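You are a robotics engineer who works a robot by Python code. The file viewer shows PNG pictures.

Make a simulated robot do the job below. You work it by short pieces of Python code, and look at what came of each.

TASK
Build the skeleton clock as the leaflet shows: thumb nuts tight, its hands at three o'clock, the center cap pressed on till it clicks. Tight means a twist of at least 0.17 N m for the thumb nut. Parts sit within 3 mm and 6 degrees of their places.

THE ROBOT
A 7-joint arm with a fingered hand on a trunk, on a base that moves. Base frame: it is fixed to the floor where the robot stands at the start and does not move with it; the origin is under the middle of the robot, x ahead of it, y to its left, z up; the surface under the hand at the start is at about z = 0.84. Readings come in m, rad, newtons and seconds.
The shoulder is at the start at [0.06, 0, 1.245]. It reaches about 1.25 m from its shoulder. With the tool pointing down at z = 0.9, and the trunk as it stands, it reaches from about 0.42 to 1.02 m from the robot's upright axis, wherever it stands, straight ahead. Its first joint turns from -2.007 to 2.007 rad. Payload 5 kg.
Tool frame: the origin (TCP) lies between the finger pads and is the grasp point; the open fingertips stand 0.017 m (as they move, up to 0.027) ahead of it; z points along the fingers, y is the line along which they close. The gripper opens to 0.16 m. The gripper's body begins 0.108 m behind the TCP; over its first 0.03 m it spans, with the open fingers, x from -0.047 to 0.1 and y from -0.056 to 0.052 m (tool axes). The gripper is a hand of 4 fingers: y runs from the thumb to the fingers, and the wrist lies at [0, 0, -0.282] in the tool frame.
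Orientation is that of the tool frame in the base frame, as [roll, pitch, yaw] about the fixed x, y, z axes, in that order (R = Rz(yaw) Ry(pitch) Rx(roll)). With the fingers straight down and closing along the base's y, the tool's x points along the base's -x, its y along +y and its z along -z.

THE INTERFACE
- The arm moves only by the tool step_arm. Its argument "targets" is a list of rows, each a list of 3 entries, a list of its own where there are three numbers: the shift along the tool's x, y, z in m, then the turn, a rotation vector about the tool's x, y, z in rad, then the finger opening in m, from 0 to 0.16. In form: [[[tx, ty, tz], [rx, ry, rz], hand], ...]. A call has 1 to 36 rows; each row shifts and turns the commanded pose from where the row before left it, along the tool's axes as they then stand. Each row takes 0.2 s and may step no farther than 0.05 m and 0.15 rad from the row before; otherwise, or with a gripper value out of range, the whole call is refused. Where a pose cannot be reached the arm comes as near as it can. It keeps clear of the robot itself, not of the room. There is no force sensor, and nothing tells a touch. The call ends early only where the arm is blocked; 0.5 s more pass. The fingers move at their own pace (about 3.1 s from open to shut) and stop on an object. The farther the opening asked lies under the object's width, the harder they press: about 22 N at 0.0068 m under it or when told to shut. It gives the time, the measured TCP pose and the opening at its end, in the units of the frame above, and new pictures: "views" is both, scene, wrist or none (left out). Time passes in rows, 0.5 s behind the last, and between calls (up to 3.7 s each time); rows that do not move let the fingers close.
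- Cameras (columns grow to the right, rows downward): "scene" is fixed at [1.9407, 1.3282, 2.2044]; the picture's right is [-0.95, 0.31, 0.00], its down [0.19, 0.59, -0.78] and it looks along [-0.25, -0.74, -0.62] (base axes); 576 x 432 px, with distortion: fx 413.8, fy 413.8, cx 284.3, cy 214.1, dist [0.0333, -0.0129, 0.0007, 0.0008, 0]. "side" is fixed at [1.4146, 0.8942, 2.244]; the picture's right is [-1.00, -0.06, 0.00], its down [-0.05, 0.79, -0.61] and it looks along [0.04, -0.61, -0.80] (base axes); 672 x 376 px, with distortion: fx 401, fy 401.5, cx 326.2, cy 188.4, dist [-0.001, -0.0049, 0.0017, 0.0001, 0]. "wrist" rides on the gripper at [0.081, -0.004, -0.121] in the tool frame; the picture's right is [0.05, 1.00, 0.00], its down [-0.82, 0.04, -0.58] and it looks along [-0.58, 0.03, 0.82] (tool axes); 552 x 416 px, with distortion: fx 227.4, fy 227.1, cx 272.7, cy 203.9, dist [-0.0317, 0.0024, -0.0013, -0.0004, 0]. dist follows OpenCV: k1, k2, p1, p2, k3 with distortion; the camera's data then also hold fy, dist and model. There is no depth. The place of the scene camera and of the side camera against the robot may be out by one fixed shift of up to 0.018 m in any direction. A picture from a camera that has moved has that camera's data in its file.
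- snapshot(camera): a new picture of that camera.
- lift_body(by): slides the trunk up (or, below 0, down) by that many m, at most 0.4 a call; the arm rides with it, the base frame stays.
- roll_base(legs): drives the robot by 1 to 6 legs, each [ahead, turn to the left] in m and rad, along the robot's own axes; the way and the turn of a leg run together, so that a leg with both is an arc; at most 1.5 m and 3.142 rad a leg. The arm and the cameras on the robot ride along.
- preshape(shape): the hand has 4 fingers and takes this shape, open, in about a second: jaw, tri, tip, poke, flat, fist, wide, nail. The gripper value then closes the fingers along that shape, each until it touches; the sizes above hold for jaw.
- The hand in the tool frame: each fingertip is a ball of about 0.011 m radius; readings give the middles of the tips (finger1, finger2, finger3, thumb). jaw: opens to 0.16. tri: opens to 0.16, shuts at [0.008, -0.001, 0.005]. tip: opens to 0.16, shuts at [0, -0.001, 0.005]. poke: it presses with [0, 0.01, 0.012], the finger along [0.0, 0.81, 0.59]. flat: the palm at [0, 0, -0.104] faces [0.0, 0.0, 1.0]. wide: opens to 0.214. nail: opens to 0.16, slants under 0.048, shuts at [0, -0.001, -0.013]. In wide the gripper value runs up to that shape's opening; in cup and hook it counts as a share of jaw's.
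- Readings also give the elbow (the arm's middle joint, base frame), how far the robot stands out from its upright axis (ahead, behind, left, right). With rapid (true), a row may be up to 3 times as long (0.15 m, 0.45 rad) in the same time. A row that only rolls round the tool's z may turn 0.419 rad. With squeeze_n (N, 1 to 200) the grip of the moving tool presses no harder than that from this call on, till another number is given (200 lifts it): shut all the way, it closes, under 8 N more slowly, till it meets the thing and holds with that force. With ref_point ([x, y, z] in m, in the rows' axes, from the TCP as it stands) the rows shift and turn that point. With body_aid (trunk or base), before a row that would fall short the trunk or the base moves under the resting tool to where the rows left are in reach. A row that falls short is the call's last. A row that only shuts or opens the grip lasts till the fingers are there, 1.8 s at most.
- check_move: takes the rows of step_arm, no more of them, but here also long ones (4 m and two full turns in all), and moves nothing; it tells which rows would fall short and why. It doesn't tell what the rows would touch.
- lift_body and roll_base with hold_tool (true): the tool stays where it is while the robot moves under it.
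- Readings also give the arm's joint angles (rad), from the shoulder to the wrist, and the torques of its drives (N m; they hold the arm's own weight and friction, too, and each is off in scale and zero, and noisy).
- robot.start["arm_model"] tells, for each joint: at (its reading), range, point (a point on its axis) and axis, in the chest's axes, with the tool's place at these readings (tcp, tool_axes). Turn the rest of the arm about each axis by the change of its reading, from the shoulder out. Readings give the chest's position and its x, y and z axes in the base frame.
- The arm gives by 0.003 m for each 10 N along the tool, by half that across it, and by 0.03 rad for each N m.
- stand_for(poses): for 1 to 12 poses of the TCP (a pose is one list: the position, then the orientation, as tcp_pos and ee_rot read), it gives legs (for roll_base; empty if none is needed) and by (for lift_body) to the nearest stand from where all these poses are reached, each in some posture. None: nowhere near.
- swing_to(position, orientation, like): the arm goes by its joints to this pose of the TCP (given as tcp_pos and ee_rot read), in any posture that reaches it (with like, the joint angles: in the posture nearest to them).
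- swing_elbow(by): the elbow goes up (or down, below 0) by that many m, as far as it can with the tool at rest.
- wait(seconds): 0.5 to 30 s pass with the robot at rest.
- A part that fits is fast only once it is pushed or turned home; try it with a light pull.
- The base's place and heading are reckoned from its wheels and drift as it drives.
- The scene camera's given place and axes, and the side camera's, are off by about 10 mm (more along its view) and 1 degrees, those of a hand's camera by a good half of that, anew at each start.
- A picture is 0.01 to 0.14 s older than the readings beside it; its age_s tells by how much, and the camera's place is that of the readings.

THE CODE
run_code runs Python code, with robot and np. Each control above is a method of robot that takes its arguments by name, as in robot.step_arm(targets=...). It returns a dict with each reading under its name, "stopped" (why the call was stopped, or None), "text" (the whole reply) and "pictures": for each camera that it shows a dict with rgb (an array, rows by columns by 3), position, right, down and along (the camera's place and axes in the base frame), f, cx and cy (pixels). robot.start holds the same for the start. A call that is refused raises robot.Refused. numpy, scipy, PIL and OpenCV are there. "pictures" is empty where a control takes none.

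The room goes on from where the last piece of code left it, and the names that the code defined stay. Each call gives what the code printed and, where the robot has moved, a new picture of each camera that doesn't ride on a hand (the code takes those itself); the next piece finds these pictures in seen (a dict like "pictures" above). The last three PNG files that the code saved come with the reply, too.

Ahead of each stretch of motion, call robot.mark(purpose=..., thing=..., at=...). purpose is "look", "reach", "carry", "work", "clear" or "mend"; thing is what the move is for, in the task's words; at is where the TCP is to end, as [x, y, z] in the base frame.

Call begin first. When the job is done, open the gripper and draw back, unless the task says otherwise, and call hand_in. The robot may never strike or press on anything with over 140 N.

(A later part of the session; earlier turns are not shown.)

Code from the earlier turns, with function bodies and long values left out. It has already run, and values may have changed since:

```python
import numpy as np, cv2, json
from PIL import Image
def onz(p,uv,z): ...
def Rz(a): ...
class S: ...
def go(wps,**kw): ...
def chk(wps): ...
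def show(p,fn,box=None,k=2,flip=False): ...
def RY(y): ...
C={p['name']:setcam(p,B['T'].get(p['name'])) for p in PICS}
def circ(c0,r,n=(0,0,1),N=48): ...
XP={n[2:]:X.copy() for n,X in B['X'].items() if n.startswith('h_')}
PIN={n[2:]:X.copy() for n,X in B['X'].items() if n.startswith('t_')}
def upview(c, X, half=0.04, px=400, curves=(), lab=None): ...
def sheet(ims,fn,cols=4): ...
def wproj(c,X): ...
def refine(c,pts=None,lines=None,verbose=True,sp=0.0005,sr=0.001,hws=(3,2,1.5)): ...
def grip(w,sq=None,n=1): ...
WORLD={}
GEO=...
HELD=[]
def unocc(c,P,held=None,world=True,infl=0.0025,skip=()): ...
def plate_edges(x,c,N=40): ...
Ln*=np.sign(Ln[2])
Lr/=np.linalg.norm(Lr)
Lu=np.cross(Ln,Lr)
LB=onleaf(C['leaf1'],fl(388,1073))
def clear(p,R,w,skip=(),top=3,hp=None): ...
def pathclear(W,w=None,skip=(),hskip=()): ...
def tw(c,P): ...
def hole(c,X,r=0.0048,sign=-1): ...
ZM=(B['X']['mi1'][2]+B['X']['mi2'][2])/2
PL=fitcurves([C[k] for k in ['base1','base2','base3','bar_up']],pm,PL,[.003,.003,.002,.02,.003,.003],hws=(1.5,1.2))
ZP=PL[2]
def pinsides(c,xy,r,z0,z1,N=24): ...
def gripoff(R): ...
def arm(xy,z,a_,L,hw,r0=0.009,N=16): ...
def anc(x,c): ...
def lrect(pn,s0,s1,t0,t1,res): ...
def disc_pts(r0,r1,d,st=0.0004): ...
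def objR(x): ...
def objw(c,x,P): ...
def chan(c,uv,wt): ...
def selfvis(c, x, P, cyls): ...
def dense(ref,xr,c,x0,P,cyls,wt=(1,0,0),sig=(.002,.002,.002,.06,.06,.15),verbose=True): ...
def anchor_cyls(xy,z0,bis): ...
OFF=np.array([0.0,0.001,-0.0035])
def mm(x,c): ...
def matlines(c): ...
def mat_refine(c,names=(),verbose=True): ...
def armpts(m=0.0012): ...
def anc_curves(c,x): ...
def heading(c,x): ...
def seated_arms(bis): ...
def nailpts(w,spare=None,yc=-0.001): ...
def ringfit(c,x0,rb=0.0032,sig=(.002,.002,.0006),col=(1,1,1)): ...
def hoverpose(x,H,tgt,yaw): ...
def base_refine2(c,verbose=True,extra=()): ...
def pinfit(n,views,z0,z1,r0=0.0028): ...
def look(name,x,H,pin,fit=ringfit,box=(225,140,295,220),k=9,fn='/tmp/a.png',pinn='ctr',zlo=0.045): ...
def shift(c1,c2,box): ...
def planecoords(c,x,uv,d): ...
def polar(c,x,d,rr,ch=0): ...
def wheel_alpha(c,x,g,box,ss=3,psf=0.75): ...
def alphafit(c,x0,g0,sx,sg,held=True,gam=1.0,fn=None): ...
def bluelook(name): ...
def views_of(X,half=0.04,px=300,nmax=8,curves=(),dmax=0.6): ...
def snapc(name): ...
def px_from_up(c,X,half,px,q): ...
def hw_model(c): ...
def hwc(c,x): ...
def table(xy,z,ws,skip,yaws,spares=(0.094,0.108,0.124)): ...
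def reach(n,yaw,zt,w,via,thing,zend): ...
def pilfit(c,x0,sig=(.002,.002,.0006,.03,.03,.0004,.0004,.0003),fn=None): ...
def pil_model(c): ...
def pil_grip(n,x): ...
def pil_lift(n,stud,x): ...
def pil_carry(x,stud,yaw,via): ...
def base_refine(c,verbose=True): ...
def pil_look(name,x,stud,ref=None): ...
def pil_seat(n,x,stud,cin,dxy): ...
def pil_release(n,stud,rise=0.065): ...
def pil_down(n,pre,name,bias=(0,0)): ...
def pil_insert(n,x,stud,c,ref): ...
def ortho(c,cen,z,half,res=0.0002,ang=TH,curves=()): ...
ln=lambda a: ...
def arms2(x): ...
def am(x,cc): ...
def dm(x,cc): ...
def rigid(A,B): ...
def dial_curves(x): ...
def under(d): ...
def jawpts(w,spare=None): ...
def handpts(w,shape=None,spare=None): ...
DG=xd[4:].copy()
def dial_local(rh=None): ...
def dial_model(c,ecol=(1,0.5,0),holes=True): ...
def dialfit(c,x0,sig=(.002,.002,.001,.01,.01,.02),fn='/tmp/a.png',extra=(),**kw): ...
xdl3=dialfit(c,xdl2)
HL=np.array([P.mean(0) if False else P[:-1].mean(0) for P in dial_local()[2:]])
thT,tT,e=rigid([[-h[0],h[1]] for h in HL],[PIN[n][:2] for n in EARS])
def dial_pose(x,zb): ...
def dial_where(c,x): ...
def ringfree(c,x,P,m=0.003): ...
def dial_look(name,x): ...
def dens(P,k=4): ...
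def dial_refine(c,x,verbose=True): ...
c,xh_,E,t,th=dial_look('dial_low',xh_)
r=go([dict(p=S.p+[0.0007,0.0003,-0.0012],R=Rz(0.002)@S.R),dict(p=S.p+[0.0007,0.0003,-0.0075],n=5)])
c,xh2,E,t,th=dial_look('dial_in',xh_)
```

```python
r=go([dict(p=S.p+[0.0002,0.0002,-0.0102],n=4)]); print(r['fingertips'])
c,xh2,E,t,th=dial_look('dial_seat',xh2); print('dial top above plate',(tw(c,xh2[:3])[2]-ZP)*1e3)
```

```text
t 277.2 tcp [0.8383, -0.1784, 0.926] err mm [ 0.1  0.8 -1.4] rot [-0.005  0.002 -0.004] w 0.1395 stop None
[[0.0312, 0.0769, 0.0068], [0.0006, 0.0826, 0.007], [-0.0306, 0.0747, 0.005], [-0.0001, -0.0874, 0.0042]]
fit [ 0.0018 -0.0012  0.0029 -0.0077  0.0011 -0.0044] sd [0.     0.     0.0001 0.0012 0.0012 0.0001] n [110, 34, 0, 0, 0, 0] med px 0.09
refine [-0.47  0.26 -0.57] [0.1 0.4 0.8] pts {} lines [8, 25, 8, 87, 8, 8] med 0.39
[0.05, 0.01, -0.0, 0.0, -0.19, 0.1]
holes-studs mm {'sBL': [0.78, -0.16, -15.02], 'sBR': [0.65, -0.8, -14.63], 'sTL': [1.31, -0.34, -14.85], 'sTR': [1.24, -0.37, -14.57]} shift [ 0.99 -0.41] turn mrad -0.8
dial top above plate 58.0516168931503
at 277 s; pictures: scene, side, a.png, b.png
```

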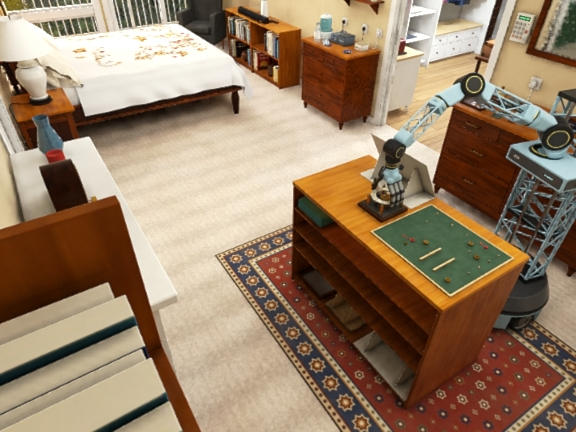

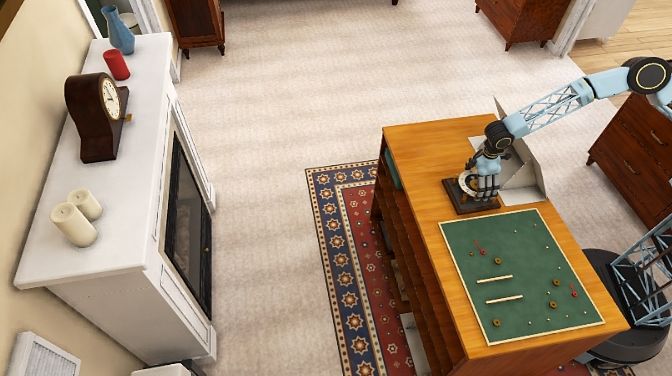

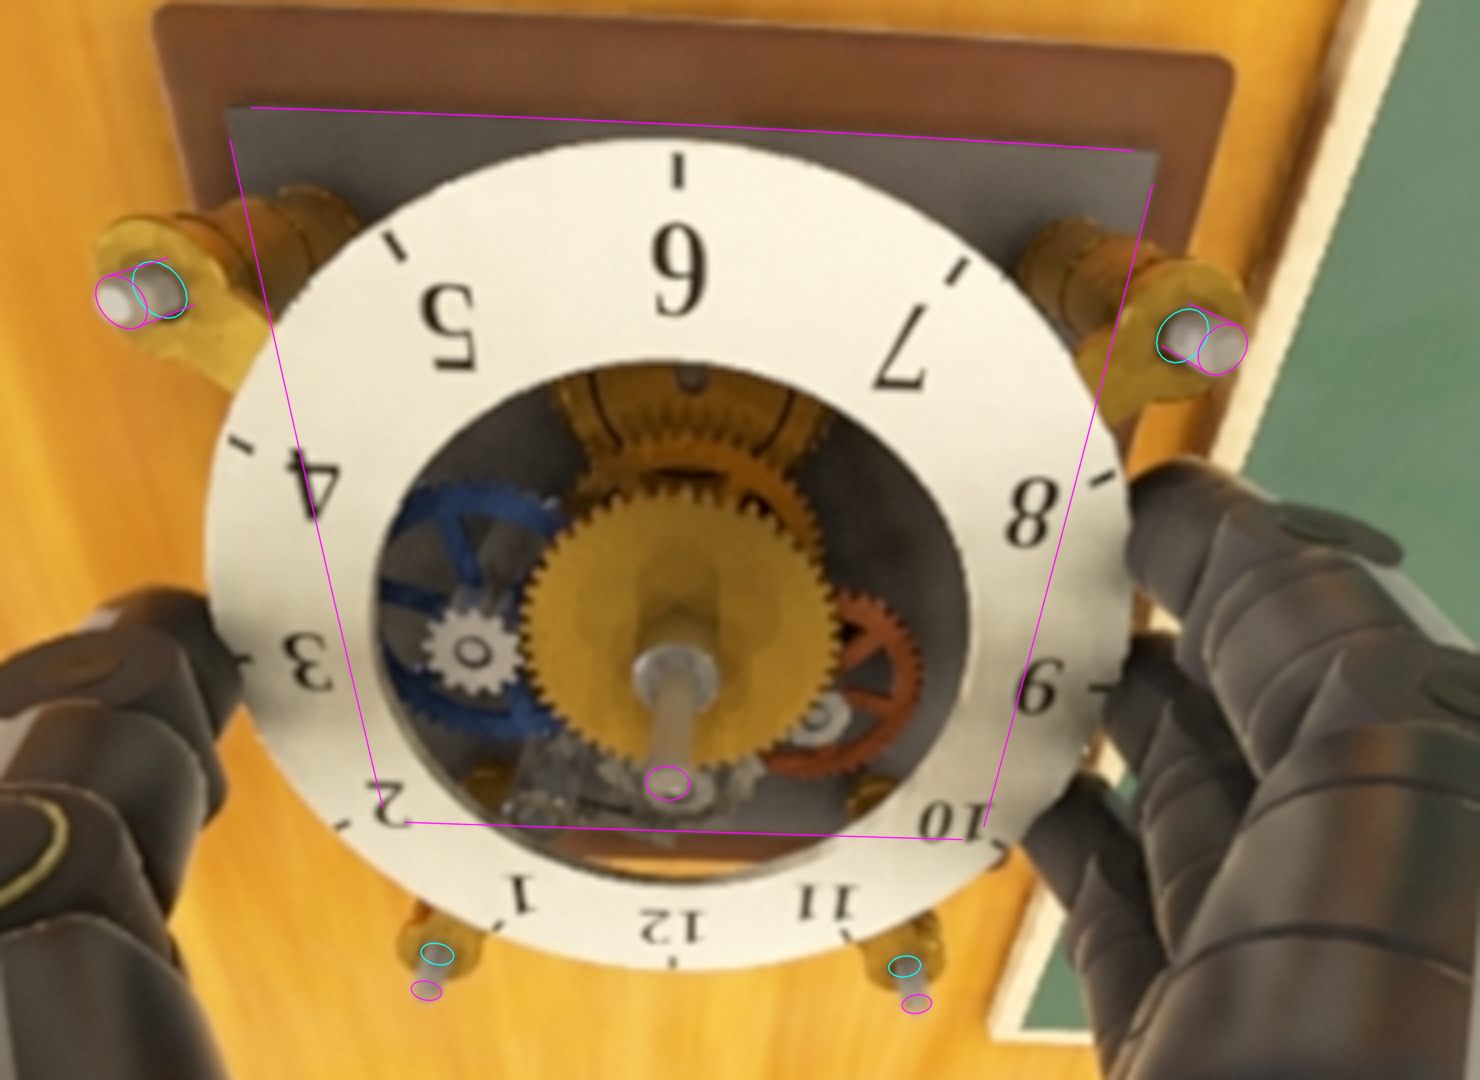

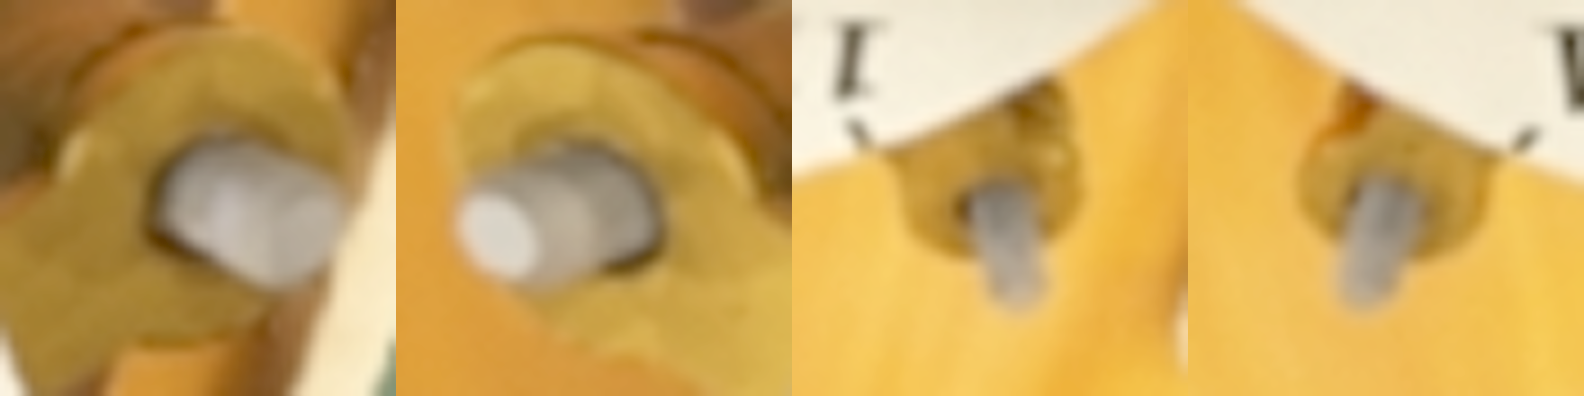

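```python
import inspect
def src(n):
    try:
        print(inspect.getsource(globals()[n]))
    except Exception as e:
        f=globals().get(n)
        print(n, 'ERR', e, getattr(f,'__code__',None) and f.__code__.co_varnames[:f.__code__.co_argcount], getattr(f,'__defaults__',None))
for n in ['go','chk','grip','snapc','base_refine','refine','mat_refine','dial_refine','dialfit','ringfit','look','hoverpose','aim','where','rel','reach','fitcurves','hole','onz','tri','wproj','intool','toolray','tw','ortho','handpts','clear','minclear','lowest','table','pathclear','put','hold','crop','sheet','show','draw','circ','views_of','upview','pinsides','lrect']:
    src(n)
print(S.__dict__.keys())
print(WORLD.keys())
print(PIN, XP, OFF)
```

```text
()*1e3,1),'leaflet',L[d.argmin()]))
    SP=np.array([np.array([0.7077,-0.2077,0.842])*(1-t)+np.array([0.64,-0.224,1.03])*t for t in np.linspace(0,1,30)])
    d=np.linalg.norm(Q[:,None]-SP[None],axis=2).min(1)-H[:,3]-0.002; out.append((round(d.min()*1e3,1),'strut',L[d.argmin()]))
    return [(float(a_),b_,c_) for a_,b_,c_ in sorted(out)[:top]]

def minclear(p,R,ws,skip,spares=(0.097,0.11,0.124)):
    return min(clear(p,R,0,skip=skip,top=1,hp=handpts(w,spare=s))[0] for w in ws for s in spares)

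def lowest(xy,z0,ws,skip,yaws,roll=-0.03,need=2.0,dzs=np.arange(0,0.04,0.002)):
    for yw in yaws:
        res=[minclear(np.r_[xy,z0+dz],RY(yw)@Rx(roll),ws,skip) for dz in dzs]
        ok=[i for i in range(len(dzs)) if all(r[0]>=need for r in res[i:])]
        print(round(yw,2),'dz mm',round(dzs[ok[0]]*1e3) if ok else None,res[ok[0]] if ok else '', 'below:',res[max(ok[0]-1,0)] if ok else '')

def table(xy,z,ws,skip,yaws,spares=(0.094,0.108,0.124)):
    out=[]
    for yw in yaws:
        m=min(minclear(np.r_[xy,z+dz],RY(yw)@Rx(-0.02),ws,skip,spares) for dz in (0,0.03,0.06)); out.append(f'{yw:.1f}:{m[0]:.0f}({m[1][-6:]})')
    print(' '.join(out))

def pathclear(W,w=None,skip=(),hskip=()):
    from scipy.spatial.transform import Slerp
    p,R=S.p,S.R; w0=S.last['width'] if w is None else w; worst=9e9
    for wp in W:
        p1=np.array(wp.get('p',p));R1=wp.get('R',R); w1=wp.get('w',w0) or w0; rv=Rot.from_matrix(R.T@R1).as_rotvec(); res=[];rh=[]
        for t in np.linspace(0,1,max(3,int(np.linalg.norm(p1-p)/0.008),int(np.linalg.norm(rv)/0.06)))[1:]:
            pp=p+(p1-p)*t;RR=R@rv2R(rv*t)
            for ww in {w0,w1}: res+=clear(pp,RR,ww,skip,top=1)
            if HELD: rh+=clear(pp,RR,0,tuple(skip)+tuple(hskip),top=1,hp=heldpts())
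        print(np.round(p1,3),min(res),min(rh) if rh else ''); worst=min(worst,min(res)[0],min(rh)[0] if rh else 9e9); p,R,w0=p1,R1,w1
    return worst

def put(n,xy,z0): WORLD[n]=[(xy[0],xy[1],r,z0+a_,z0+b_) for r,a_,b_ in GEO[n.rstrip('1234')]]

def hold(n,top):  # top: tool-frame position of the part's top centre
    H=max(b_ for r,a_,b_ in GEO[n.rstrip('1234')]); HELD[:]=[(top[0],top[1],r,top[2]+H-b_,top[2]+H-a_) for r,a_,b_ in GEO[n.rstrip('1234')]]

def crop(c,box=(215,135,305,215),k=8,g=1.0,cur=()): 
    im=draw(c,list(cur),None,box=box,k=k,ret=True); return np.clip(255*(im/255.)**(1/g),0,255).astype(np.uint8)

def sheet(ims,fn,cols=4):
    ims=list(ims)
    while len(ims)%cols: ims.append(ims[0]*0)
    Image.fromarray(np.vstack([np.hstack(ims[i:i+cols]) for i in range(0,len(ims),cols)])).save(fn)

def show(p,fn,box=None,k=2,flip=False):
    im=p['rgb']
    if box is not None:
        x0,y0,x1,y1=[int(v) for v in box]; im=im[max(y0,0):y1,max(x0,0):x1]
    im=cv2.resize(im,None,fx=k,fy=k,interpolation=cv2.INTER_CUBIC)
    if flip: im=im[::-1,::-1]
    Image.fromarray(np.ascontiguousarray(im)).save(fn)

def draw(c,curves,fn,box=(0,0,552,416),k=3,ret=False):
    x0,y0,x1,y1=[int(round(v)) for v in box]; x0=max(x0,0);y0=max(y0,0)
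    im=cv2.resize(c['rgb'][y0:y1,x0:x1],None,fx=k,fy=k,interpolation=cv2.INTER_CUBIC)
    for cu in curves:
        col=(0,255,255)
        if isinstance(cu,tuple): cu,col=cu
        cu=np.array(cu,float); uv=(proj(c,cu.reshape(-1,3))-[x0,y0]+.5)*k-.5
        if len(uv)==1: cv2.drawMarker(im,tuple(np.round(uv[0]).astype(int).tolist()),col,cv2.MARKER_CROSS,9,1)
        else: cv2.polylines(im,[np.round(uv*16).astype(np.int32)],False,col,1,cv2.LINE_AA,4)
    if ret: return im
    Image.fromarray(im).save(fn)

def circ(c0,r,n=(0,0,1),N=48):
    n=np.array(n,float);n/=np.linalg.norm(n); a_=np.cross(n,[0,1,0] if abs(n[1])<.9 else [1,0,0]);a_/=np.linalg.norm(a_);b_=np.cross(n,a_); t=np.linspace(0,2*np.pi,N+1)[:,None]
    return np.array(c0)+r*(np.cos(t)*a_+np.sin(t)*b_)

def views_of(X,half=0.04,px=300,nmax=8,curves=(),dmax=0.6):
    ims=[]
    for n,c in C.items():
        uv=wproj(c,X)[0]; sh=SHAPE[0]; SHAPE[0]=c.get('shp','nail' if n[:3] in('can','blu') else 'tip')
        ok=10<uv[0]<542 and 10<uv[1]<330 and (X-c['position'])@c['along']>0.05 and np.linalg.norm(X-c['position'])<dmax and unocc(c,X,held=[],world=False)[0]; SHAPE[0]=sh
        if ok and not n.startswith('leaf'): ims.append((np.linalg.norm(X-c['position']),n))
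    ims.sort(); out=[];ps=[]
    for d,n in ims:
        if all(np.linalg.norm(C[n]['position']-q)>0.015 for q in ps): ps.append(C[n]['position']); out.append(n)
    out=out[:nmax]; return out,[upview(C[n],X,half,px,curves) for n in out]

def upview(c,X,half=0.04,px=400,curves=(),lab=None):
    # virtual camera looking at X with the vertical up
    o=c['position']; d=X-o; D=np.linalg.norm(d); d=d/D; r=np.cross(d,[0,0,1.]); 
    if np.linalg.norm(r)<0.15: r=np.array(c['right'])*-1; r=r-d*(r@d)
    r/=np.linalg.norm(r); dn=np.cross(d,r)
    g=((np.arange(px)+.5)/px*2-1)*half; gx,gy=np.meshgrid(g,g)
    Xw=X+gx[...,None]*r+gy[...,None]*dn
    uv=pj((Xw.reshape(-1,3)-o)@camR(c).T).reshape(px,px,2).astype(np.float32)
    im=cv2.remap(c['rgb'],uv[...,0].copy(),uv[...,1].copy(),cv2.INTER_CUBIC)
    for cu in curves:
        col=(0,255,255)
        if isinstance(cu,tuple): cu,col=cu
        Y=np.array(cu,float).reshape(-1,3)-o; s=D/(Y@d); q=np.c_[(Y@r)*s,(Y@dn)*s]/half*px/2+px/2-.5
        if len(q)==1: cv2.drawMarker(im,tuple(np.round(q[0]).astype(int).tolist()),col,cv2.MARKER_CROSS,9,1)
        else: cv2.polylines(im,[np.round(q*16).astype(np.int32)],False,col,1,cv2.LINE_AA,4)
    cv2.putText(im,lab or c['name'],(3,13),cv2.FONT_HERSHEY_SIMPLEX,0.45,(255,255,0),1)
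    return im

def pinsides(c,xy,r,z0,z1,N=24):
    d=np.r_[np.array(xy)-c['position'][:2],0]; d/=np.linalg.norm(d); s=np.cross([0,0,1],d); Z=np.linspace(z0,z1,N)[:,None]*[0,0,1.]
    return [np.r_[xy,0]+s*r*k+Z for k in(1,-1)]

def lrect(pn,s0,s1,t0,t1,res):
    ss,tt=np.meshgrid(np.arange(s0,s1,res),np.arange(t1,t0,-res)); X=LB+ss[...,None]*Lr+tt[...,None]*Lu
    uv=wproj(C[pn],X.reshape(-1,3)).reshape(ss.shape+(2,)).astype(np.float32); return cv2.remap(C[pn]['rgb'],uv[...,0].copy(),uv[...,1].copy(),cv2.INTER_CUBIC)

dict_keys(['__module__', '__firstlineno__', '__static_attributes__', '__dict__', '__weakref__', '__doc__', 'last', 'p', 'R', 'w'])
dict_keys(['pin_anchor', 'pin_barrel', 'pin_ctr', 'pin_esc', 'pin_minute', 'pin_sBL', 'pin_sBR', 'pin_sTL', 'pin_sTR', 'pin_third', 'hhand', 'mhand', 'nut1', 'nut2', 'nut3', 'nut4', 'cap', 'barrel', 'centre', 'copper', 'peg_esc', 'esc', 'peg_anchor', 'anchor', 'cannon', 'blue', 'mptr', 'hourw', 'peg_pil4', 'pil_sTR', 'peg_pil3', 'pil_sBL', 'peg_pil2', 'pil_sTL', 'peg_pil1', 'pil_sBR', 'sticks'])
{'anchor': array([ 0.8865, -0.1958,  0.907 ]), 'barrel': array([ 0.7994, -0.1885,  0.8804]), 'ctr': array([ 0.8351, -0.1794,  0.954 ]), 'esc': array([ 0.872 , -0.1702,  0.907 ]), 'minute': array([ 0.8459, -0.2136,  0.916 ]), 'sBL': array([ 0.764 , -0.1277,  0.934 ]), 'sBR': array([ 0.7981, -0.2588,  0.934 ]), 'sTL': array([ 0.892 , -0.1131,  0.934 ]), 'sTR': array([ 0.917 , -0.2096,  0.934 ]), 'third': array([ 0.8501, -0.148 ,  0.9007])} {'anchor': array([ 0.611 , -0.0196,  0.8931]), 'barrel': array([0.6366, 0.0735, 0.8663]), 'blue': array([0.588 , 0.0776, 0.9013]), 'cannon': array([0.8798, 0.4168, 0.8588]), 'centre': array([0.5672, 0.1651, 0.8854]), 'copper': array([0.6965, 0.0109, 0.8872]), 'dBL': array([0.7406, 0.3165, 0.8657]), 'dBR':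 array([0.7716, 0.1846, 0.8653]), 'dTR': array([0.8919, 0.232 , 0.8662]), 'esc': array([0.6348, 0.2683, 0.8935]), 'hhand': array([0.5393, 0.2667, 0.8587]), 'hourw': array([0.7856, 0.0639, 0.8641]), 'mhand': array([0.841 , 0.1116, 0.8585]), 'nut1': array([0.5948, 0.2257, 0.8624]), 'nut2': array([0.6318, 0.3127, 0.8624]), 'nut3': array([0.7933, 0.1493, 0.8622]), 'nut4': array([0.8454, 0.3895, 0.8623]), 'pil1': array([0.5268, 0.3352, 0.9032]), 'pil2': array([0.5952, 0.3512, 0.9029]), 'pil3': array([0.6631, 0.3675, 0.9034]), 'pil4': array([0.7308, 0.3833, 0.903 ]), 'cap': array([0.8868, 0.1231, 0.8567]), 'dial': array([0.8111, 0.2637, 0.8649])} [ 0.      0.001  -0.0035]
at 277 s; pictures: none, as the robot has not moved
```

```python
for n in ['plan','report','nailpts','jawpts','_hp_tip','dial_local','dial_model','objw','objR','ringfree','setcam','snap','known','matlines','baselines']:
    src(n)
print(GEO)
print(S.last['text'])
c=snapc('dial_rel0'); show(c,'/tmp/a.png',k=2)
```

```text
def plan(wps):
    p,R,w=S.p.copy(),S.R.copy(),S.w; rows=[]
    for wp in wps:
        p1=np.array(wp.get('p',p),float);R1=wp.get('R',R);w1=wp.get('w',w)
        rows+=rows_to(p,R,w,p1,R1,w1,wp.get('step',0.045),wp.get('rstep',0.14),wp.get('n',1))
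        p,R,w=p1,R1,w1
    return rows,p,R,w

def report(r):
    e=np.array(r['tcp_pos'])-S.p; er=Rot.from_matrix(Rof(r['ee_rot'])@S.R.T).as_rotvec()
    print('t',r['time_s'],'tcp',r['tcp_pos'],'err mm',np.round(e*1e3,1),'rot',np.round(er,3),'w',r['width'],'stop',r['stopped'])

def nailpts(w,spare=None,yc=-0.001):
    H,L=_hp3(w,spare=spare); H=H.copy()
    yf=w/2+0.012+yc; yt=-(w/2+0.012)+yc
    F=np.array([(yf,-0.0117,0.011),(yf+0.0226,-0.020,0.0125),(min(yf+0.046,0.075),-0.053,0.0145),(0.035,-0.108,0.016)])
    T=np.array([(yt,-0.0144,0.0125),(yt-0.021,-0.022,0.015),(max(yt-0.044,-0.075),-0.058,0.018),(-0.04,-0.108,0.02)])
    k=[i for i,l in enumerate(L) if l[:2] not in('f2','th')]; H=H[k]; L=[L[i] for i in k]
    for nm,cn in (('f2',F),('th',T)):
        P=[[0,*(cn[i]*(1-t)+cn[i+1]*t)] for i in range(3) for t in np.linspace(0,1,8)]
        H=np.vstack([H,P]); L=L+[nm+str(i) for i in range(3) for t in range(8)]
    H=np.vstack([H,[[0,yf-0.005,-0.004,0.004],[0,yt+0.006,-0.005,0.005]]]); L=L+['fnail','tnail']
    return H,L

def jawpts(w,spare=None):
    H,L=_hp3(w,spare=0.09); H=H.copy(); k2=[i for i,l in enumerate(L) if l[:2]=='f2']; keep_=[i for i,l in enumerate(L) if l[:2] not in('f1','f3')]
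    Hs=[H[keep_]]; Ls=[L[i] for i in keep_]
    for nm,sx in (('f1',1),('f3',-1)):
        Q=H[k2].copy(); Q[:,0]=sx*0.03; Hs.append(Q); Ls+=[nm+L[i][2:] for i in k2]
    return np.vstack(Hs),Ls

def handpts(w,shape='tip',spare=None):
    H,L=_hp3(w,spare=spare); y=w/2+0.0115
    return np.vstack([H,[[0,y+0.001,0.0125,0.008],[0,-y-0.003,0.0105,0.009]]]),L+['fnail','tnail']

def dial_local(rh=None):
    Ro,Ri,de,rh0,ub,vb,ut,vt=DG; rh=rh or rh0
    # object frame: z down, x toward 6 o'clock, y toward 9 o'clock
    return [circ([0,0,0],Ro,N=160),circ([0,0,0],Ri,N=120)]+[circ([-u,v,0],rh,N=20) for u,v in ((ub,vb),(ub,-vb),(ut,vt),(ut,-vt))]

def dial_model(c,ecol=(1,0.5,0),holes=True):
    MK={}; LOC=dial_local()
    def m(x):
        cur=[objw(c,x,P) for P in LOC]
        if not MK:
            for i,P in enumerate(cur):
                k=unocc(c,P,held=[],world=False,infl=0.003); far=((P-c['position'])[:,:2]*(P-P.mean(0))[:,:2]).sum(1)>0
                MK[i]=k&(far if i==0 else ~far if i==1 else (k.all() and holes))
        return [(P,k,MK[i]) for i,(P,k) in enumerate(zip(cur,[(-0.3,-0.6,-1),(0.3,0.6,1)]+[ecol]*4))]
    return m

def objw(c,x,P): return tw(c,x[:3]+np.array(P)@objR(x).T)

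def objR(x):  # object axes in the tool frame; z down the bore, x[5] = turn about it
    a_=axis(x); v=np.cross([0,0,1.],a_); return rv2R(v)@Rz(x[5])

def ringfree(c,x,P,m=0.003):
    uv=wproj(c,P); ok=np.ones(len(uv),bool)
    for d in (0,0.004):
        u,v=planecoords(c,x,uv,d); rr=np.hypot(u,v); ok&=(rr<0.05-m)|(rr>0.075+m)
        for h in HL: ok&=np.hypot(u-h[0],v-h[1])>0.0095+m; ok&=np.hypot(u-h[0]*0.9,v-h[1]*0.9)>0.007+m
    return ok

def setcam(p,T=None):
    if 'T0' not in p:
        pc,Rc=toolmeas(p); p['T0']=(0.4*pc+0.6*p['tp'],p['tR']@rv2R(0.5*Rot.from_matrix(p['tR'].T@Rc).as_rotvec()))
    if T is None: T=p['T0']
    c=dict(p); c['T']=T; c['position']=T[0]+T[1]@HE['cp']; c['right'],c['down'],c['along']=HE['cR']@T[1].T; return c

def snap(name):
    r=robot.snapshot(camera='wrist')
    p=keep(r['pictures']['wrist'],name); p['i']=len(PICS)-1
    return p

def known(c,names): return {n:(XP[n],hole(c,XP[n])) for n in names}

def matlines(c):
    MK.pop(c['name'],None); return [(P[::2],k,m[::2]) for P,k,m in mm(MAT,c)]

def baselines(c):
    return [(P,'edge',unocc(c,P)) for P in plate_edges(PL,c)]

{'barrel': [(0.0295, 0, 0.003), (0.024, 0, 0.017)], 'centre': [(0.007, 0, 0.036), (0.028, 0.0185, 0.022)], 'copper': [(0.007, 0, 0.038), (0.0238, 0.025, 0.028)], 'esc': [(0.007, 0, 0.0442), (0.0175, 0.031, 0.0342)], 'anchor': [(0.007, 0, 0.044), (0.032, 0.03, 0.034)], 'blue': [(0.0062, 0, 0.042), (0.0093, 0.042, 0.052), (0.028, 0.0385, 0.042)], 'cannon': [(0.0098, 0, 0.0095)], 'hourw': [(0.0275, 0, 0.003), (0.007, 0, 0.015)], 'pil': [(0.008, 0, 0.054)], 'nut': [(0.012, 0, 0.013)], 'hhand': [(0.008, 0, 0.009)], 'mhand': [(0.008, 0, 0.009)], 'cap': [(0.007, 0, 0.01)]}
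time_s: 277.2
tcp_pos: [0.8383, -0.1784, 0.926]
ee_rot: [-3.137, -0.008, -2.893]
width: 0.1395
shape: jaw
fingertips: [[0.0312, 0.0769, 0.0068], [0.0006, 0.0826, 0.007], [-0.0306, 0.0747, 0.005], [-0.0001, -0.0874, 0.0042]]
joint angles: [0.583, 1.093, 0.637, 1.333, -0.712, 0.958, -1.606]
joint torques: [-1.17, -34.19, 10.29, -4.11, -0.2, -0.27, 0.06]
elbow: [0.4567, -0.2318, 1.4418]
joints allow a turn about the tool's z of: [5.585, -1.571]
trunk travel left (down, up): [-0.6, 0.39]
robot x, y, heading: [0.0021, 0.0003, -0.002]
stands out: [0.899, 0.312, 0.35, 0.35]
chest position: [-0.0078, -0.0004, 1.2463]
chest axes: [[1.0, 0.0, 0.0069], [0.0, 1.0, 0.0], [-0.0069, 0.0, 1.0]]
at 277 s; pictures: a.png
```

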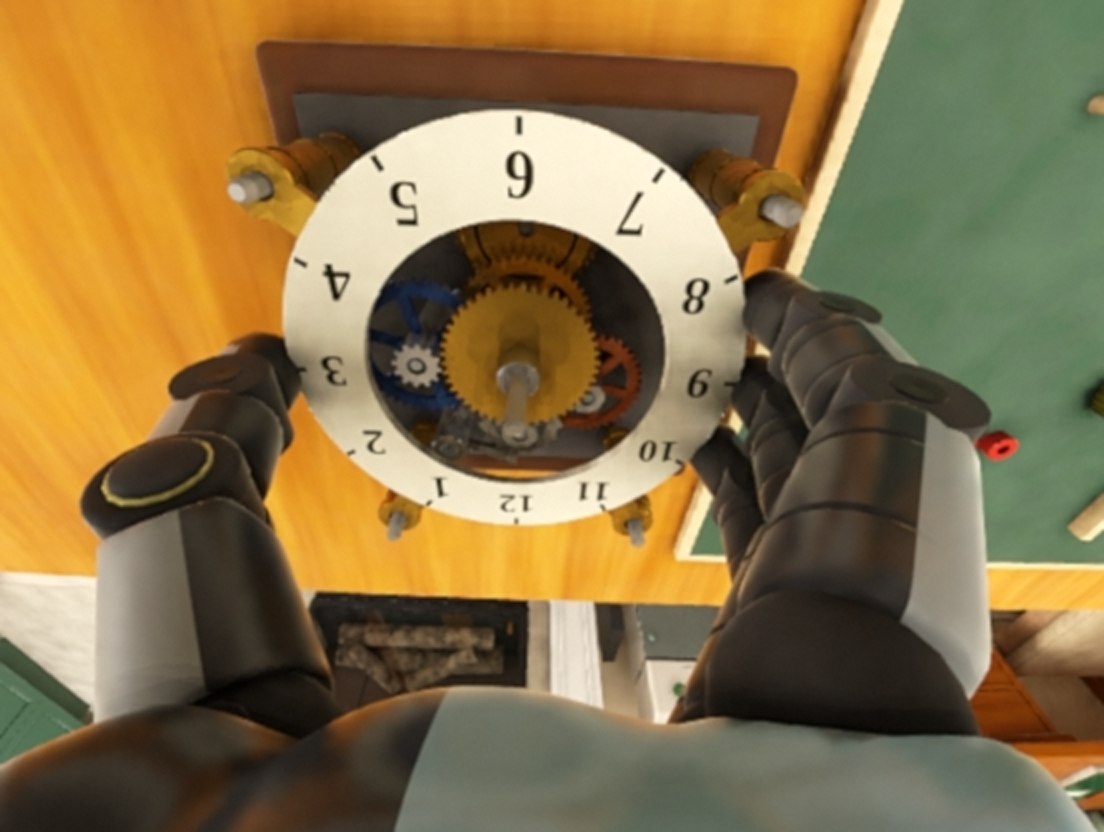

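```python
ZD=ZP+0.058
WORLD['dial']=[(PIN['ctr'][0],PIN['ctr'][1],0.075,ZD-0.004,ZD)]+[(PIN[s][0],PIN[s][1],0.0095,ZD-0.004,ZD) for s in('sBL','sBR','sTL','sTR')]
ims=[]
for n in ('nut1','nut3','nut4'):
    nm,im=views_of(XP[n]-[0,0,0.006],half=0.022,px=280,nmax=4); print(n,nm); ims+=im+[np.zeros((280,280,3),np.uint8)]*(4-len(im))
sheet(ims,'/tmp/a.png',4)
print(WORLD['sticks'][:3],len(WORLD['sticks']), WORLD['hhand'],WORLD['mhand'])
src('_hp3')
for s in ('sTL','sTR','sBL','sBR'):
    out=[]
    for yw in np.arange(1.8,-4.6,-0.2):
        m=min(clear(np.r_[PIN[s][:2],ZD+0.021+dz],RY(yw),0,skip=['dial','pin_'+s,'pil_'+s],top=1,hp=jawpts(w))[0] for w in(0.0,0.024,0.04) for dz in (0,0.01,0.025)); out.append(f'{yw:.1f}:{m[0]:.0f}({m[1][-4:]},{m[2]})')
    print(s,' '.join(out))
```

```text
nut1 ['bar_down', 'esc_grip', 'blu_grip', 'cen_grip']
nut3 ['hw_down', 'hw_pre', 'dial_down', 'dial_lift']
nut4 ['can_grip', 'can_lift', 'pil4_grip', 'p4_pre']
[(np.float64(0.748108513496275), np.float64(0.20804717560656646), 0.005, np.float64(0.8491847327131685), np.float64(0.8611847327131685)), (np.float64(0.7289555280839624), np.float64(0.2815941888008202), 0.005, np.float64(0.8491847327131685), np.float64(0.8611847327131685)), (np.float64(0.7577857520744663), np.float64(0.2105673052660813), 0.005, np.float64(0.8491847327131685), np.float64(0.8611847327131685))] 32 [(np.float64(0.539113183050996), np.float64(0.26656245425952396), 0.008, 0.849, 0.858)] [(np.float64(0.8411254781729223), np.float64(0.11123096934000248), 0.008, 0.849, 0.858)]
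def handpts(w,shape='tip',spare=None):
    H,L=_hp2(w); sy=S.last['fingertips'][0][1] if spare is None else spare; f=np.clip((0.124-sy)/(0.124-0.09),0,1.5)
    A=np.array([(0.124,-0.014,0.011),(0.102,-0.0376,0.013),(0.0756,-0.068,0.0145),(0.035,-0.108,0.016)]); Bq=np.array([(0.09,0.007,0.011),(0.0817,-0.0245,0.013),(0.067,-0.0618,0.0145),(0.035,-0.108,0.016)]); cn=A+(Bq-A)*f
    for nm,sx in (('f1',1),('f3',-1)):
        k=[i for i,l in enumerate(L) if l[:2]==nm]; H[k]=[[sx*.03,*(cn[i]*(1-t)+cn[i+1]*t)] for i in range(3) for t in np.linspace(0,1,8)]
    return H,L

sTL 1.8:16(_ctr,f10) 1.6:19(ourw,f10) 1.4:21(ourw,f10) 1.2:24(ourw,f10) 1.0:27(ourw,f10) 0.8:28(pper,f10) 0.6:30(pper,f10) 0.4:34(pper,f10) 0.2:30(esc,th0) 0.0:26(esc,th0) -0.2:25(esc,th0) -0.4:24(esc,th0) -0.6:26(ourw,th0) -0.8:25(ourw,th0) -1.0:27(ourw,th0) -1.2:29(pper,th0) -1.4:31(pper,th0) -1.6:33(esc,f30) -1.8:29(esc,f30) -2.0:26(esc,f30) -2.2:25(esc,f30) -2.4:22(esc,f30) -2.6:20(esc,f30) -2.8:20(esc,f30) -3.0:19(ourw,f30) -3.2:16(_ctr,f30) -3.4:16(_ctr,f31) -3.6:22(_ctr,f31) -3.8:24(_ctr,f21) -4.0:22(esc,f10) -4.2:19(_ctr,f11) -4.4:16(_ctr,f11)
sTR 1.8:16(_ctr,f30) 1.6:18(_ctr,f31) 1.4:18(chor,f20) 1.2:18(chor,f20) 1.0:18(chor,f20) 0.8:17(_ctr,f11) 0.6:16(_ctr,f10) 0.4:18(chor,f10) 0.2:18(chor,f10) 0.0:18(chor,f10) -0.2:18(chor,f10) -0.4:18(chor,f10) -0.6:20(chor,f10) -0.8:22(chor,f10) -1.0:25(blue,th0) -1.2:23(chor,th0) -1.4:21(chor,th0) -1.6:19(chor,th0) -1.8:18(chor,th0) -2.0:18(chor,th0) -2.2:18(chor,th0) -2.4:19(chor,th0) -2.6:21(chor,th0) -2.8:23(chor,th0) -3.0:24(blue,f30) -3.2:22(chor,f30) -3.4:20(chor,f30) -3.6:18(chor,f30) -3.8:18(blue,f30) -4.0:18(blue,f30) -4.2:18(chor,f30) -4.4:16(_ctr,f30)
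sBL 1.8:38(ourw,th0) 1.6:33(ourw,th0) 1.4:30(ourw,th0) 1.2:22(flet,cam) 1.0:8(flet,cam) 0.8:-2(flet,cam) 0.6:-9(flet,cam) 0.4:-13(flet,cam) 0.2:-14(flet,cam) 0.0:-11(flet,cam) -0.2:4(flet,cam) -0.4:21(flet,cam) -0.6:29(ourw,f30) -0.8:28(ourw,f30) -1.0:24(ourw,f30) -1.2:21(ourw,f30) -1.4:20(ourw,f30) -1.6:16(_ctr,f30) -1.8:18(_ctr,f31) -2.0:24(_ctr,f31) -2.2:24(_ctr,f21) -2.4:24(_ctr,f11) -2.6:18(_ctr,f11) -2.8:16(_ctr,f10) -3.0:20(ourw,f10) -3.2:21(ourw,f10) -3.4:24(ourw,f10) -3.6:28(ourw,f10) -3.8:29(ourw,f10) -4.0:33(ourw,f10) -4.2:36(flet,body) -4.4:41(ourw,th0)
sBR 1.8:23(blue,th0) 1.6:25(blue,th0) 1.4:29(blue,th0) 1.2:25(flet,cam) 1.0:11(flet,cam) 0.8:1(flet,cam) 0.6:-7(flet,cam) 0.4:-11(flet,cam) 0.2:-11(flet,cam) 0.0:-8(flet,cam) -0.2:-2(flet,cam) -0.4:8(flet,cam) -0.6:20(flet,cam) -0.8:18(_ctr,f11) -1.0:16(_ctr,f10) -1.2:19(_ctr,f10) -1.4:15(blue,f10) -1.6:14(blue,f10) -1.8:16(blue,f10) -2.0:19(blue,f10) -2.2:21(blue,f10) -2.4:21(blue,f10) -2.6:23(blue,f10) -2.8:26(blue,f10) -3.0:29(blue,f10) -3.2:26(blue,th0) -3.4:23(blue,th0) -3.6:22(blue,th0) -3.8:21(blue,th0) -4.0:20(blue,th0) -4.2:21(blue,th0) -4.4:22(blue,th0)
at 277 s; pictures: a.png
```

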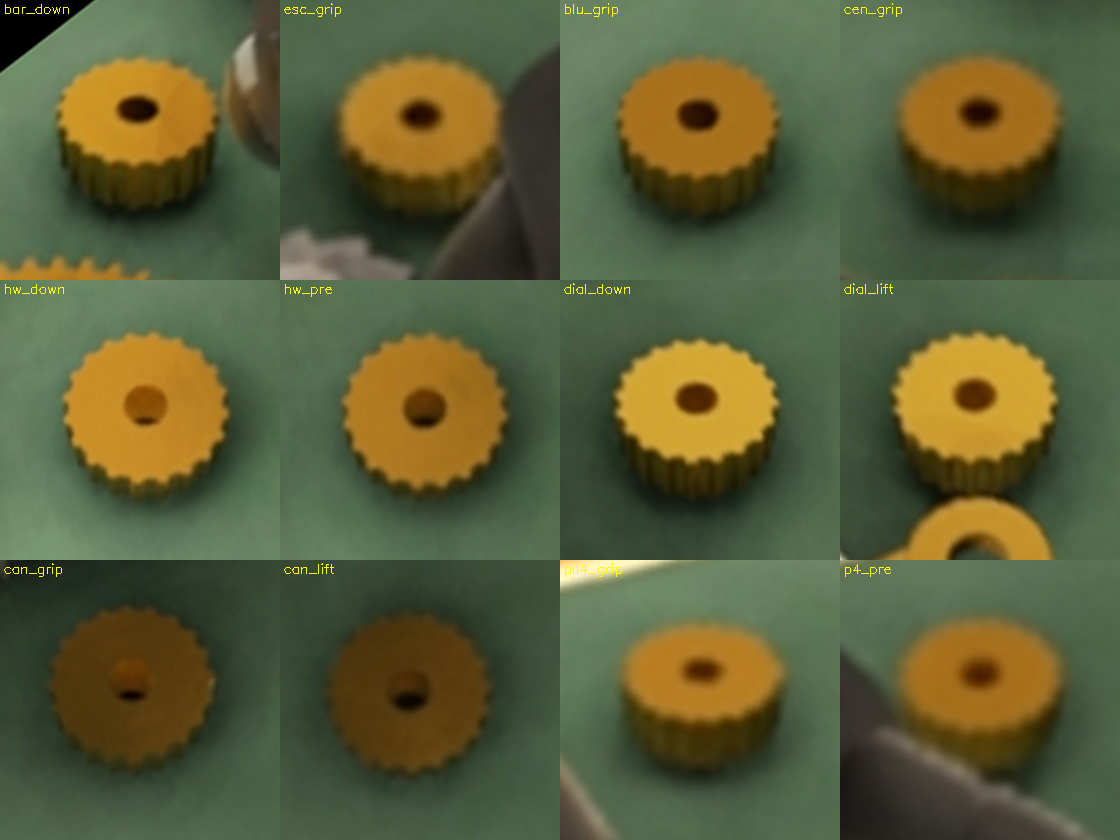

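```python
ims=[]
for n,cn in (('nut1','bar_down'),('nut1','blu_grip'),('nut3','dial_down'),('nut3','hw_down'),('nut4','pil4_grip'),('nut4','can_grip')):
    c=C[cn]; X=onz(c,hole(c,XP[n]),XP[n][2]); print(n,cn,np.round((X-XP[n])*1e3,1),np.round(c['position']-X,3))
    cur=[circ(X,0.0125),(circ(X-[0,0,0.013],0.0125),(255,0,0)),circ(X,0.0032)]
    ims.append(upview(c,X-[0,0,0.006],0.018,400,cur))
sheet(ims,'/tmp/a.png',3)
print(LB,Lr,Lu,Ln)
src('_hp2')
```

```text
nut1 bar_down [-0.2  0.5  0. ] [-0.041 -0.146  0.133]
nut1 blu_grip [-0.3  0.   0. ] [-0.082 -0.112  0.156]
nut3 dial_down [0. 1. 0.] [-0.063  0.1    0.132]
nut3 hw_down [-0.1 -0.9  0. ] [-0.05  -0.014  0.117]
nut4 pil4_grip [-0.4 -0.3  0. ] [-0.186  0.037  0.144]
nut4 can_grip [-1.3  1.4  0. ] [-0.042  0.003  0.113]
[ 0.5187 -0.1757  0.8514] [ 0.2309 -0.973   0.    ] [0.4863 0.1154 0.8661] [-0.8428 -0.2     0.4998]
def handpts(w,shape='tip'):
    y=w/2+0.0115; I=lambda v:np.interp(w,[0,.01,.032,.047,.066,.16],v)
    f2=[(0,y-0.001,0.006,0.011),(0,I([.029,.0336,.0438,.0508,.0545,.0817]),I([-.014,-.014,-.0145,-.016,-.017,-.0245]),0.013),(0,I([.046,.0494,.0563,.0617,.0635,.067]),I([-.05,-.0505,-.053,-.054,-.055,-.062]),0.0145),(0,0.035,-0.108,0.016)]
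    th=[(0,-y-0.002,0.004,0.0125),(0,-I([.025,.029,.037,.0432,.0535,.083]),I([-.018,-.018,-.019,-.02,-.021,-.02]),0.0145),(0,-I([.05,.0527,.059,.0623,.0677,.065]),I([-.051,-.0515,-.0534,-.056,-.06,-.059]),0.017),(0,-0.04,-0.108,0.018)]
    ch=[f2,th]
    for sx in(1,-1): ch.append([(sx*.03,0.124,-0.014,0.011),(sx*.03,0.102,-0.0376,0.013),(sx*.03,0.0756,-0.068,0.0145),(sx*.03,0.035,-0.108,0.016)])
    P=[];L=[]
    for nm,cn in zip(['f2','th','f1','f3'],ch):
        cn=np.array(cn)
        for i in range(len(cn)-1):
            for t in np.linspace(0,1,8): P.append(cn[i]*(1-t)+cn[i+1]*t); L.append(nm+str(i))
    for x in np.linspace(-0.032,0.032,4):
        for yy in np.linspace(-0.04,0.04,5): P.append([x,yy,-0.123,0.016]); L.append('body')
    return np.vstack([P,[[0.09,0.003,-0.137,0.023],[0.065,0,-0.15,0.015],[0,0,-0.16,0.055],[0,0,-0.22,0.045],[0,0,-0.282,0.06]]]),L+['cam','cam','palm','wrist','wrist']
at 277 s; pictures: a.png
```

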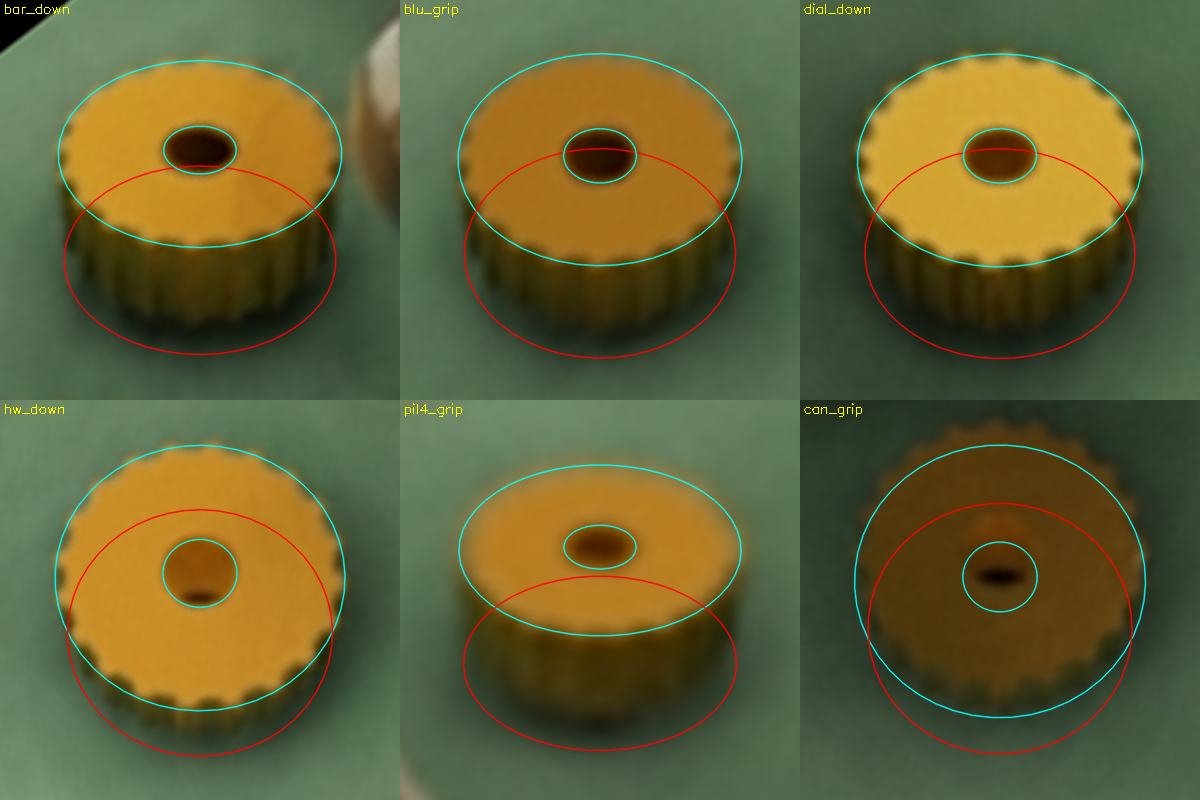

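```python
HELD[:]=[]
def jtable(xy,z,ws,skip,yaws):
    out=[]
    for yw in yaws:
        m=min(clear(np.r_[xy,z+dz],RY(yw),0,skip=skip,top=1,hp=jawpts(w))[0] for w in ws for dz in (0,0.015,0.04)); out.append(f'{yw:.1f}:{m[0]:.0f}({m[1][-6:]})')
    print(' '.join(out))
# pointers of the two hands as obstacles
WORLD['hptr']=[(XP['hhand'][0]+t*np.cos(-1.4),XP['hhand'][1]+t*np.sin(-1.4),0.007,ZM,ZM+0.004) for t in np.arange(0,0.055,0.006)]
for n in ('nut3','nut1','nut2','nut4'):
    print(n); jtable(XP[n][:2],ZM+0.019,(0,0.024,0.038),[n],np.arange(1.8,-4.6,-0.3))
print(WORLD['mptr'][0],WORLD['mptr'][-1])
c=C['hw_down']; 
Image.fromarray(np.hstack([ortho(C['dial_lift'],np.r_[0.83,0.13,0],ZM+0.005,0.1,0.0004,ang=0),ortho(C['bar_down'],np.r_[0.58,0.26,0],ZM+0.005,0.1,0.0004,ang=0)])).save('/tmp/a.png')
```

```text
nut3
1.8:21(sticks) 1.5:14(sticks) 1.2:8(sticks) 0.9:7(sticks) 0.6:9(sticks) 0.3:14(sticks) -0.0:10(sticks) -0.3:7(sticks) -0.6:8(sticks) -0.9:11(mhand) -1.2:4(mhand) -1.5:0(mhand) -1.8:5(mhand) -2.1:10(mhand) -2.4:10(mhand) -2.7:5(mhand) -3.0:0(mhand) -3.3:5(mhand) -3.6:11(mhand) -3.9:16(mhand) -4.2:24(mhand) -4.5:21(sticks)
nut1
1.8:2(hptr) 1.5:4(hptr) 1.2:-2(hptr) 0.9:-2(hptr) 0.6:-2(hptr) 0.3:0(hptr) -0.0:1(eg_esc) -0.3:5(eg_esc) -0.6:10(eg_esc) -0.9:6(hptr) -1.2:2(hptr) -1.5:1(eg_esc) -1.8:3(hptr) -2.1:7(hptr) -2.4:13(hptr) -2.7:10(hptr) -3.0:3(hptr) -3.3:0(hptr) -3.6:-2(hptr) -3.9:-2(hptr) -4.2:-2(hptr) -4.5:3(hptr)
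nut2
1.8:0(eg_esc) 1.5:-4(g_pil2) 1.2:3(g_pil2) 0.9:6(g_pil2) 0.6:6(g_pil2) 0.3:0(eg_esc) -0.0:-4(g_pil2) -0.3:3(g_pil2) -0.6:8(g_pil2) -0.9:10(g_pil3) -1.2:4(g_pil3) -1.5:4(eg_esc) -1.8:-1(eg_esc) -2.1:-6(eg_esc) -2.4:-8(eg_esc) -2.7:3(eg_esc) -3.0:-1(eg_esc) -3.3:2(eg_esc) -3.6:-3(eg_esc) -3.9:-9(eg_esc) -4.2:-3(eg_esc) -4.5:1(eg_esc)
nut4
1.8:29(sticks) 1.5:34(sticks) 1.2:41(sticks) 0.9:32(sticks) 0.6:26(sticks) 0.3:24(sticks) -0.0:25(sticks) -0.3:29(sticks) -0.6:35(sticks) -0.9:37(sticks) -1.2:31(sticks) -1.5:26(sticks) -1.8:18(sticks) -2.1:13(sticks) -2.4:13(sticks) -2.7:16(sticks) -3.0:20(sticks) -3.3:13(sticks) -3.6:13(sticks) -3.9:15(sticks) -4.2:22(sticks) -4.5:30(sticks)
(np.float64(0.8436899972454784), np.float64(0.10523869043436974), 0.003, np.float64(0.8521847327131685), np.float64(0.8561847327131685)) (np.float64(0.8677388190226532), np.float64(0.048137872444039775), 0.003, np.float64(0.8521847327131685), np.float64(0.8561847327131685))
at 277 s; pictures: a.png
```

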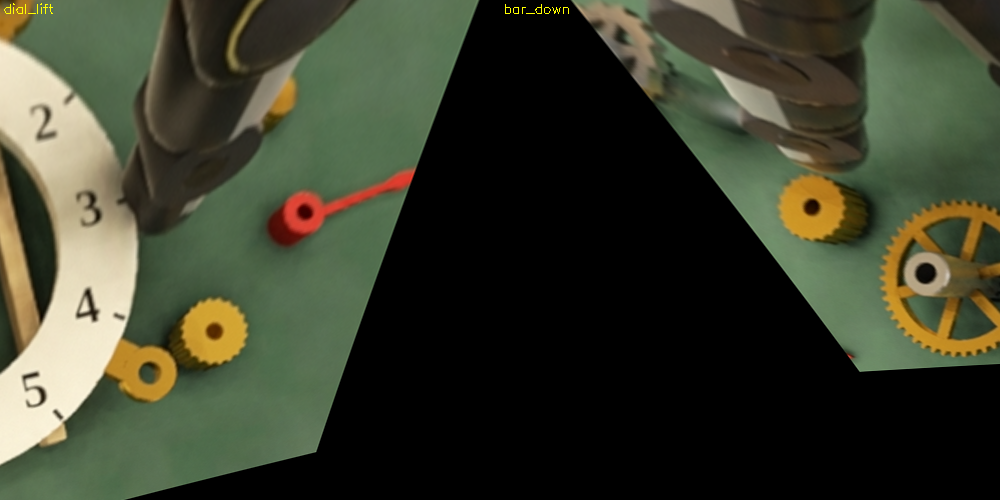

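```python
c=C['dial_rel0']
print([k for k in ('xD','xd','X','x') if k in globals()], tT if 'tT' in globals() else None, DG, HL)
p0=S.p.copy()
R3=RY(0.3); tg=np.r_[XP['nut3'][:2],ZM+0.019+0.018]-OFF
W1=[dict(p=p0+[0,0,0.012],w=0.16,step=0.012),dict(p=p0+[0,0,0.04],step=0.03),dict(p=p0+[0,0.004,0.066],step=0.03)]
W2=[dict(p=np.r_[p0[0]-0.003,p0[1]+0.04,p0[2]+0.076],w=0.14),dict(p=np.r_[0.82,0.0,0.985],w=0.08,R=R3),dict(p=np.r_[0.80,0.10,0.93],w=0.036,step=0.035),dict(p=tg+[0.001,-0.012,0.014],step=0.025),dict(p=tg,step=0.012)]
sw=S.w; S.w=0.16
print(pathclear(W1+W2,w=0.16,skip=['dial'])); chk(W1+W2); S.w=sw
```

```text
['xD', 'xd', 'X', 'x'] [ 0.8351 -0.1793] [ 0.075   0.0497  0.0001  0.0034 -0.0561  0.068   0.072   0.0499] [[ 0.0561  0.068   0.    ]
 [ 0.0561 -0.068   0.    ]
 [-0.072   0.0499  0.    ]
 [-0.072  -0.0499  0.    ]]
[ 0.838 -0.179  0.939] (18.3, 'pil_sBL', 'f10') 
[ 0.838 -0.179  0.967] (25.3, 'pin_sBL', 'f10') 
[ 0.838 -0.175  0.993] (43.0, 'pin_sBL', 'f10') 
[ 0.835 -0.139  1.003] (49.9, 'pin_ctr', 'th0') 
[0.82  0.    0.985] (29.8, 'pin_ctr', 'th0') 
[0.8  0.1  0.93] (51.0, 'nut3', 'f20') 
[0.794 0.136 0.904] (24.9, 'nut3', 'f20') 
[0.793 0.148 0.89 ] (15.8, 'nut3', 'f20') 
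15.8
every row is in reach
fingertips at the last pose, as now bent (base frame): [[0.742, 0.215, 0.881], [0.769, 0.229, 0.881], [0.8, 0.231, 0.882], [0.819, 0.067, 0.884]]
at 277 s; pictures: scene, side
```

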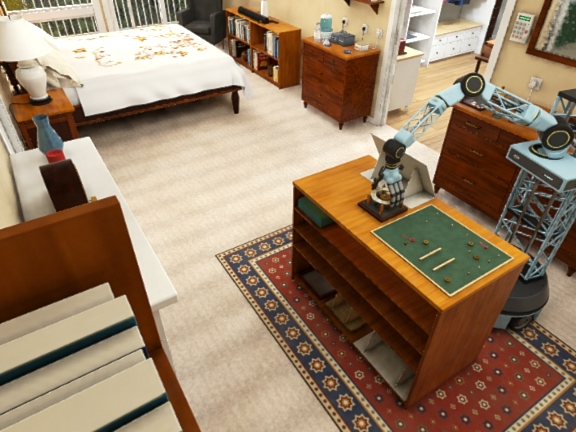

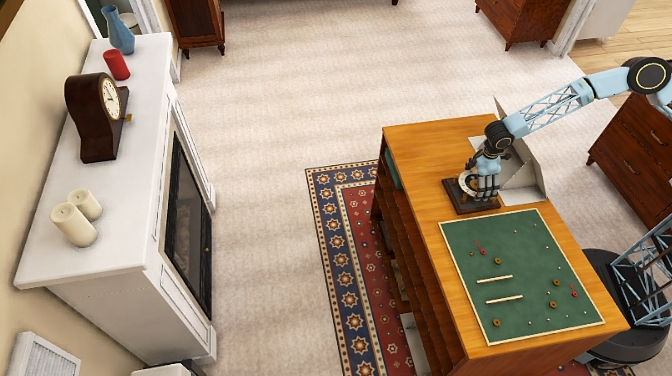

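```python
robot.mark(purpose='clear',thing='dial ring',at=[0.838,-0.175,0.99])
r=grip(0.16)
c=snapc('dial_rel1'); show(c,'/tmp/a.png',k=2)
assert r['width']>0.157
go(W1)
c=snapc('dial_up'); show(c,'/tmp/b.png',k=2)
robot.mark(purpose='reach',thing='thumb nut',at=[float(XP['nut3'][0]),float(XP['nut3'][1]),float(ZM+0.019)])
r=go(W2); print(r['fingertips'])
c=snapc('n3_pre'); show(c,'/tmp/c.png',k=2)
```

```text
t 278.6 tcp [0.8378, -0.1781, 0.9257] err mm [-0.4  1.1 -1.7] rot [-0.003 -0.001 -0.007] w 0.1602 stop None
tips [0.0002, 0.0903, 0.0069] [-0.0004, -0.0923, 0.0038]
t 279.7 tcp [0.8373, -0.1735, 0.9907] err mm [-0.9  1.7 -2.7] rot [-0.002  0.005 -0.005] w 0.1601 stop None
t 282.8 tcp [0.7943, 0.1498, 0.8876] err mm [ 1.   1.5 -2.1] rot [-0.001  0.001 -0.006] w 0.0361 stop None
[[0.0301, 0.0278, 0.0055], [0.0005, 0.0278, 0.0057], [-0.0305, 0.0275, 0.0062], [0.0001, -0.0311, 0.0048]]
at 283 s; pictures: scene, side, a.png, b.png, c.png
```

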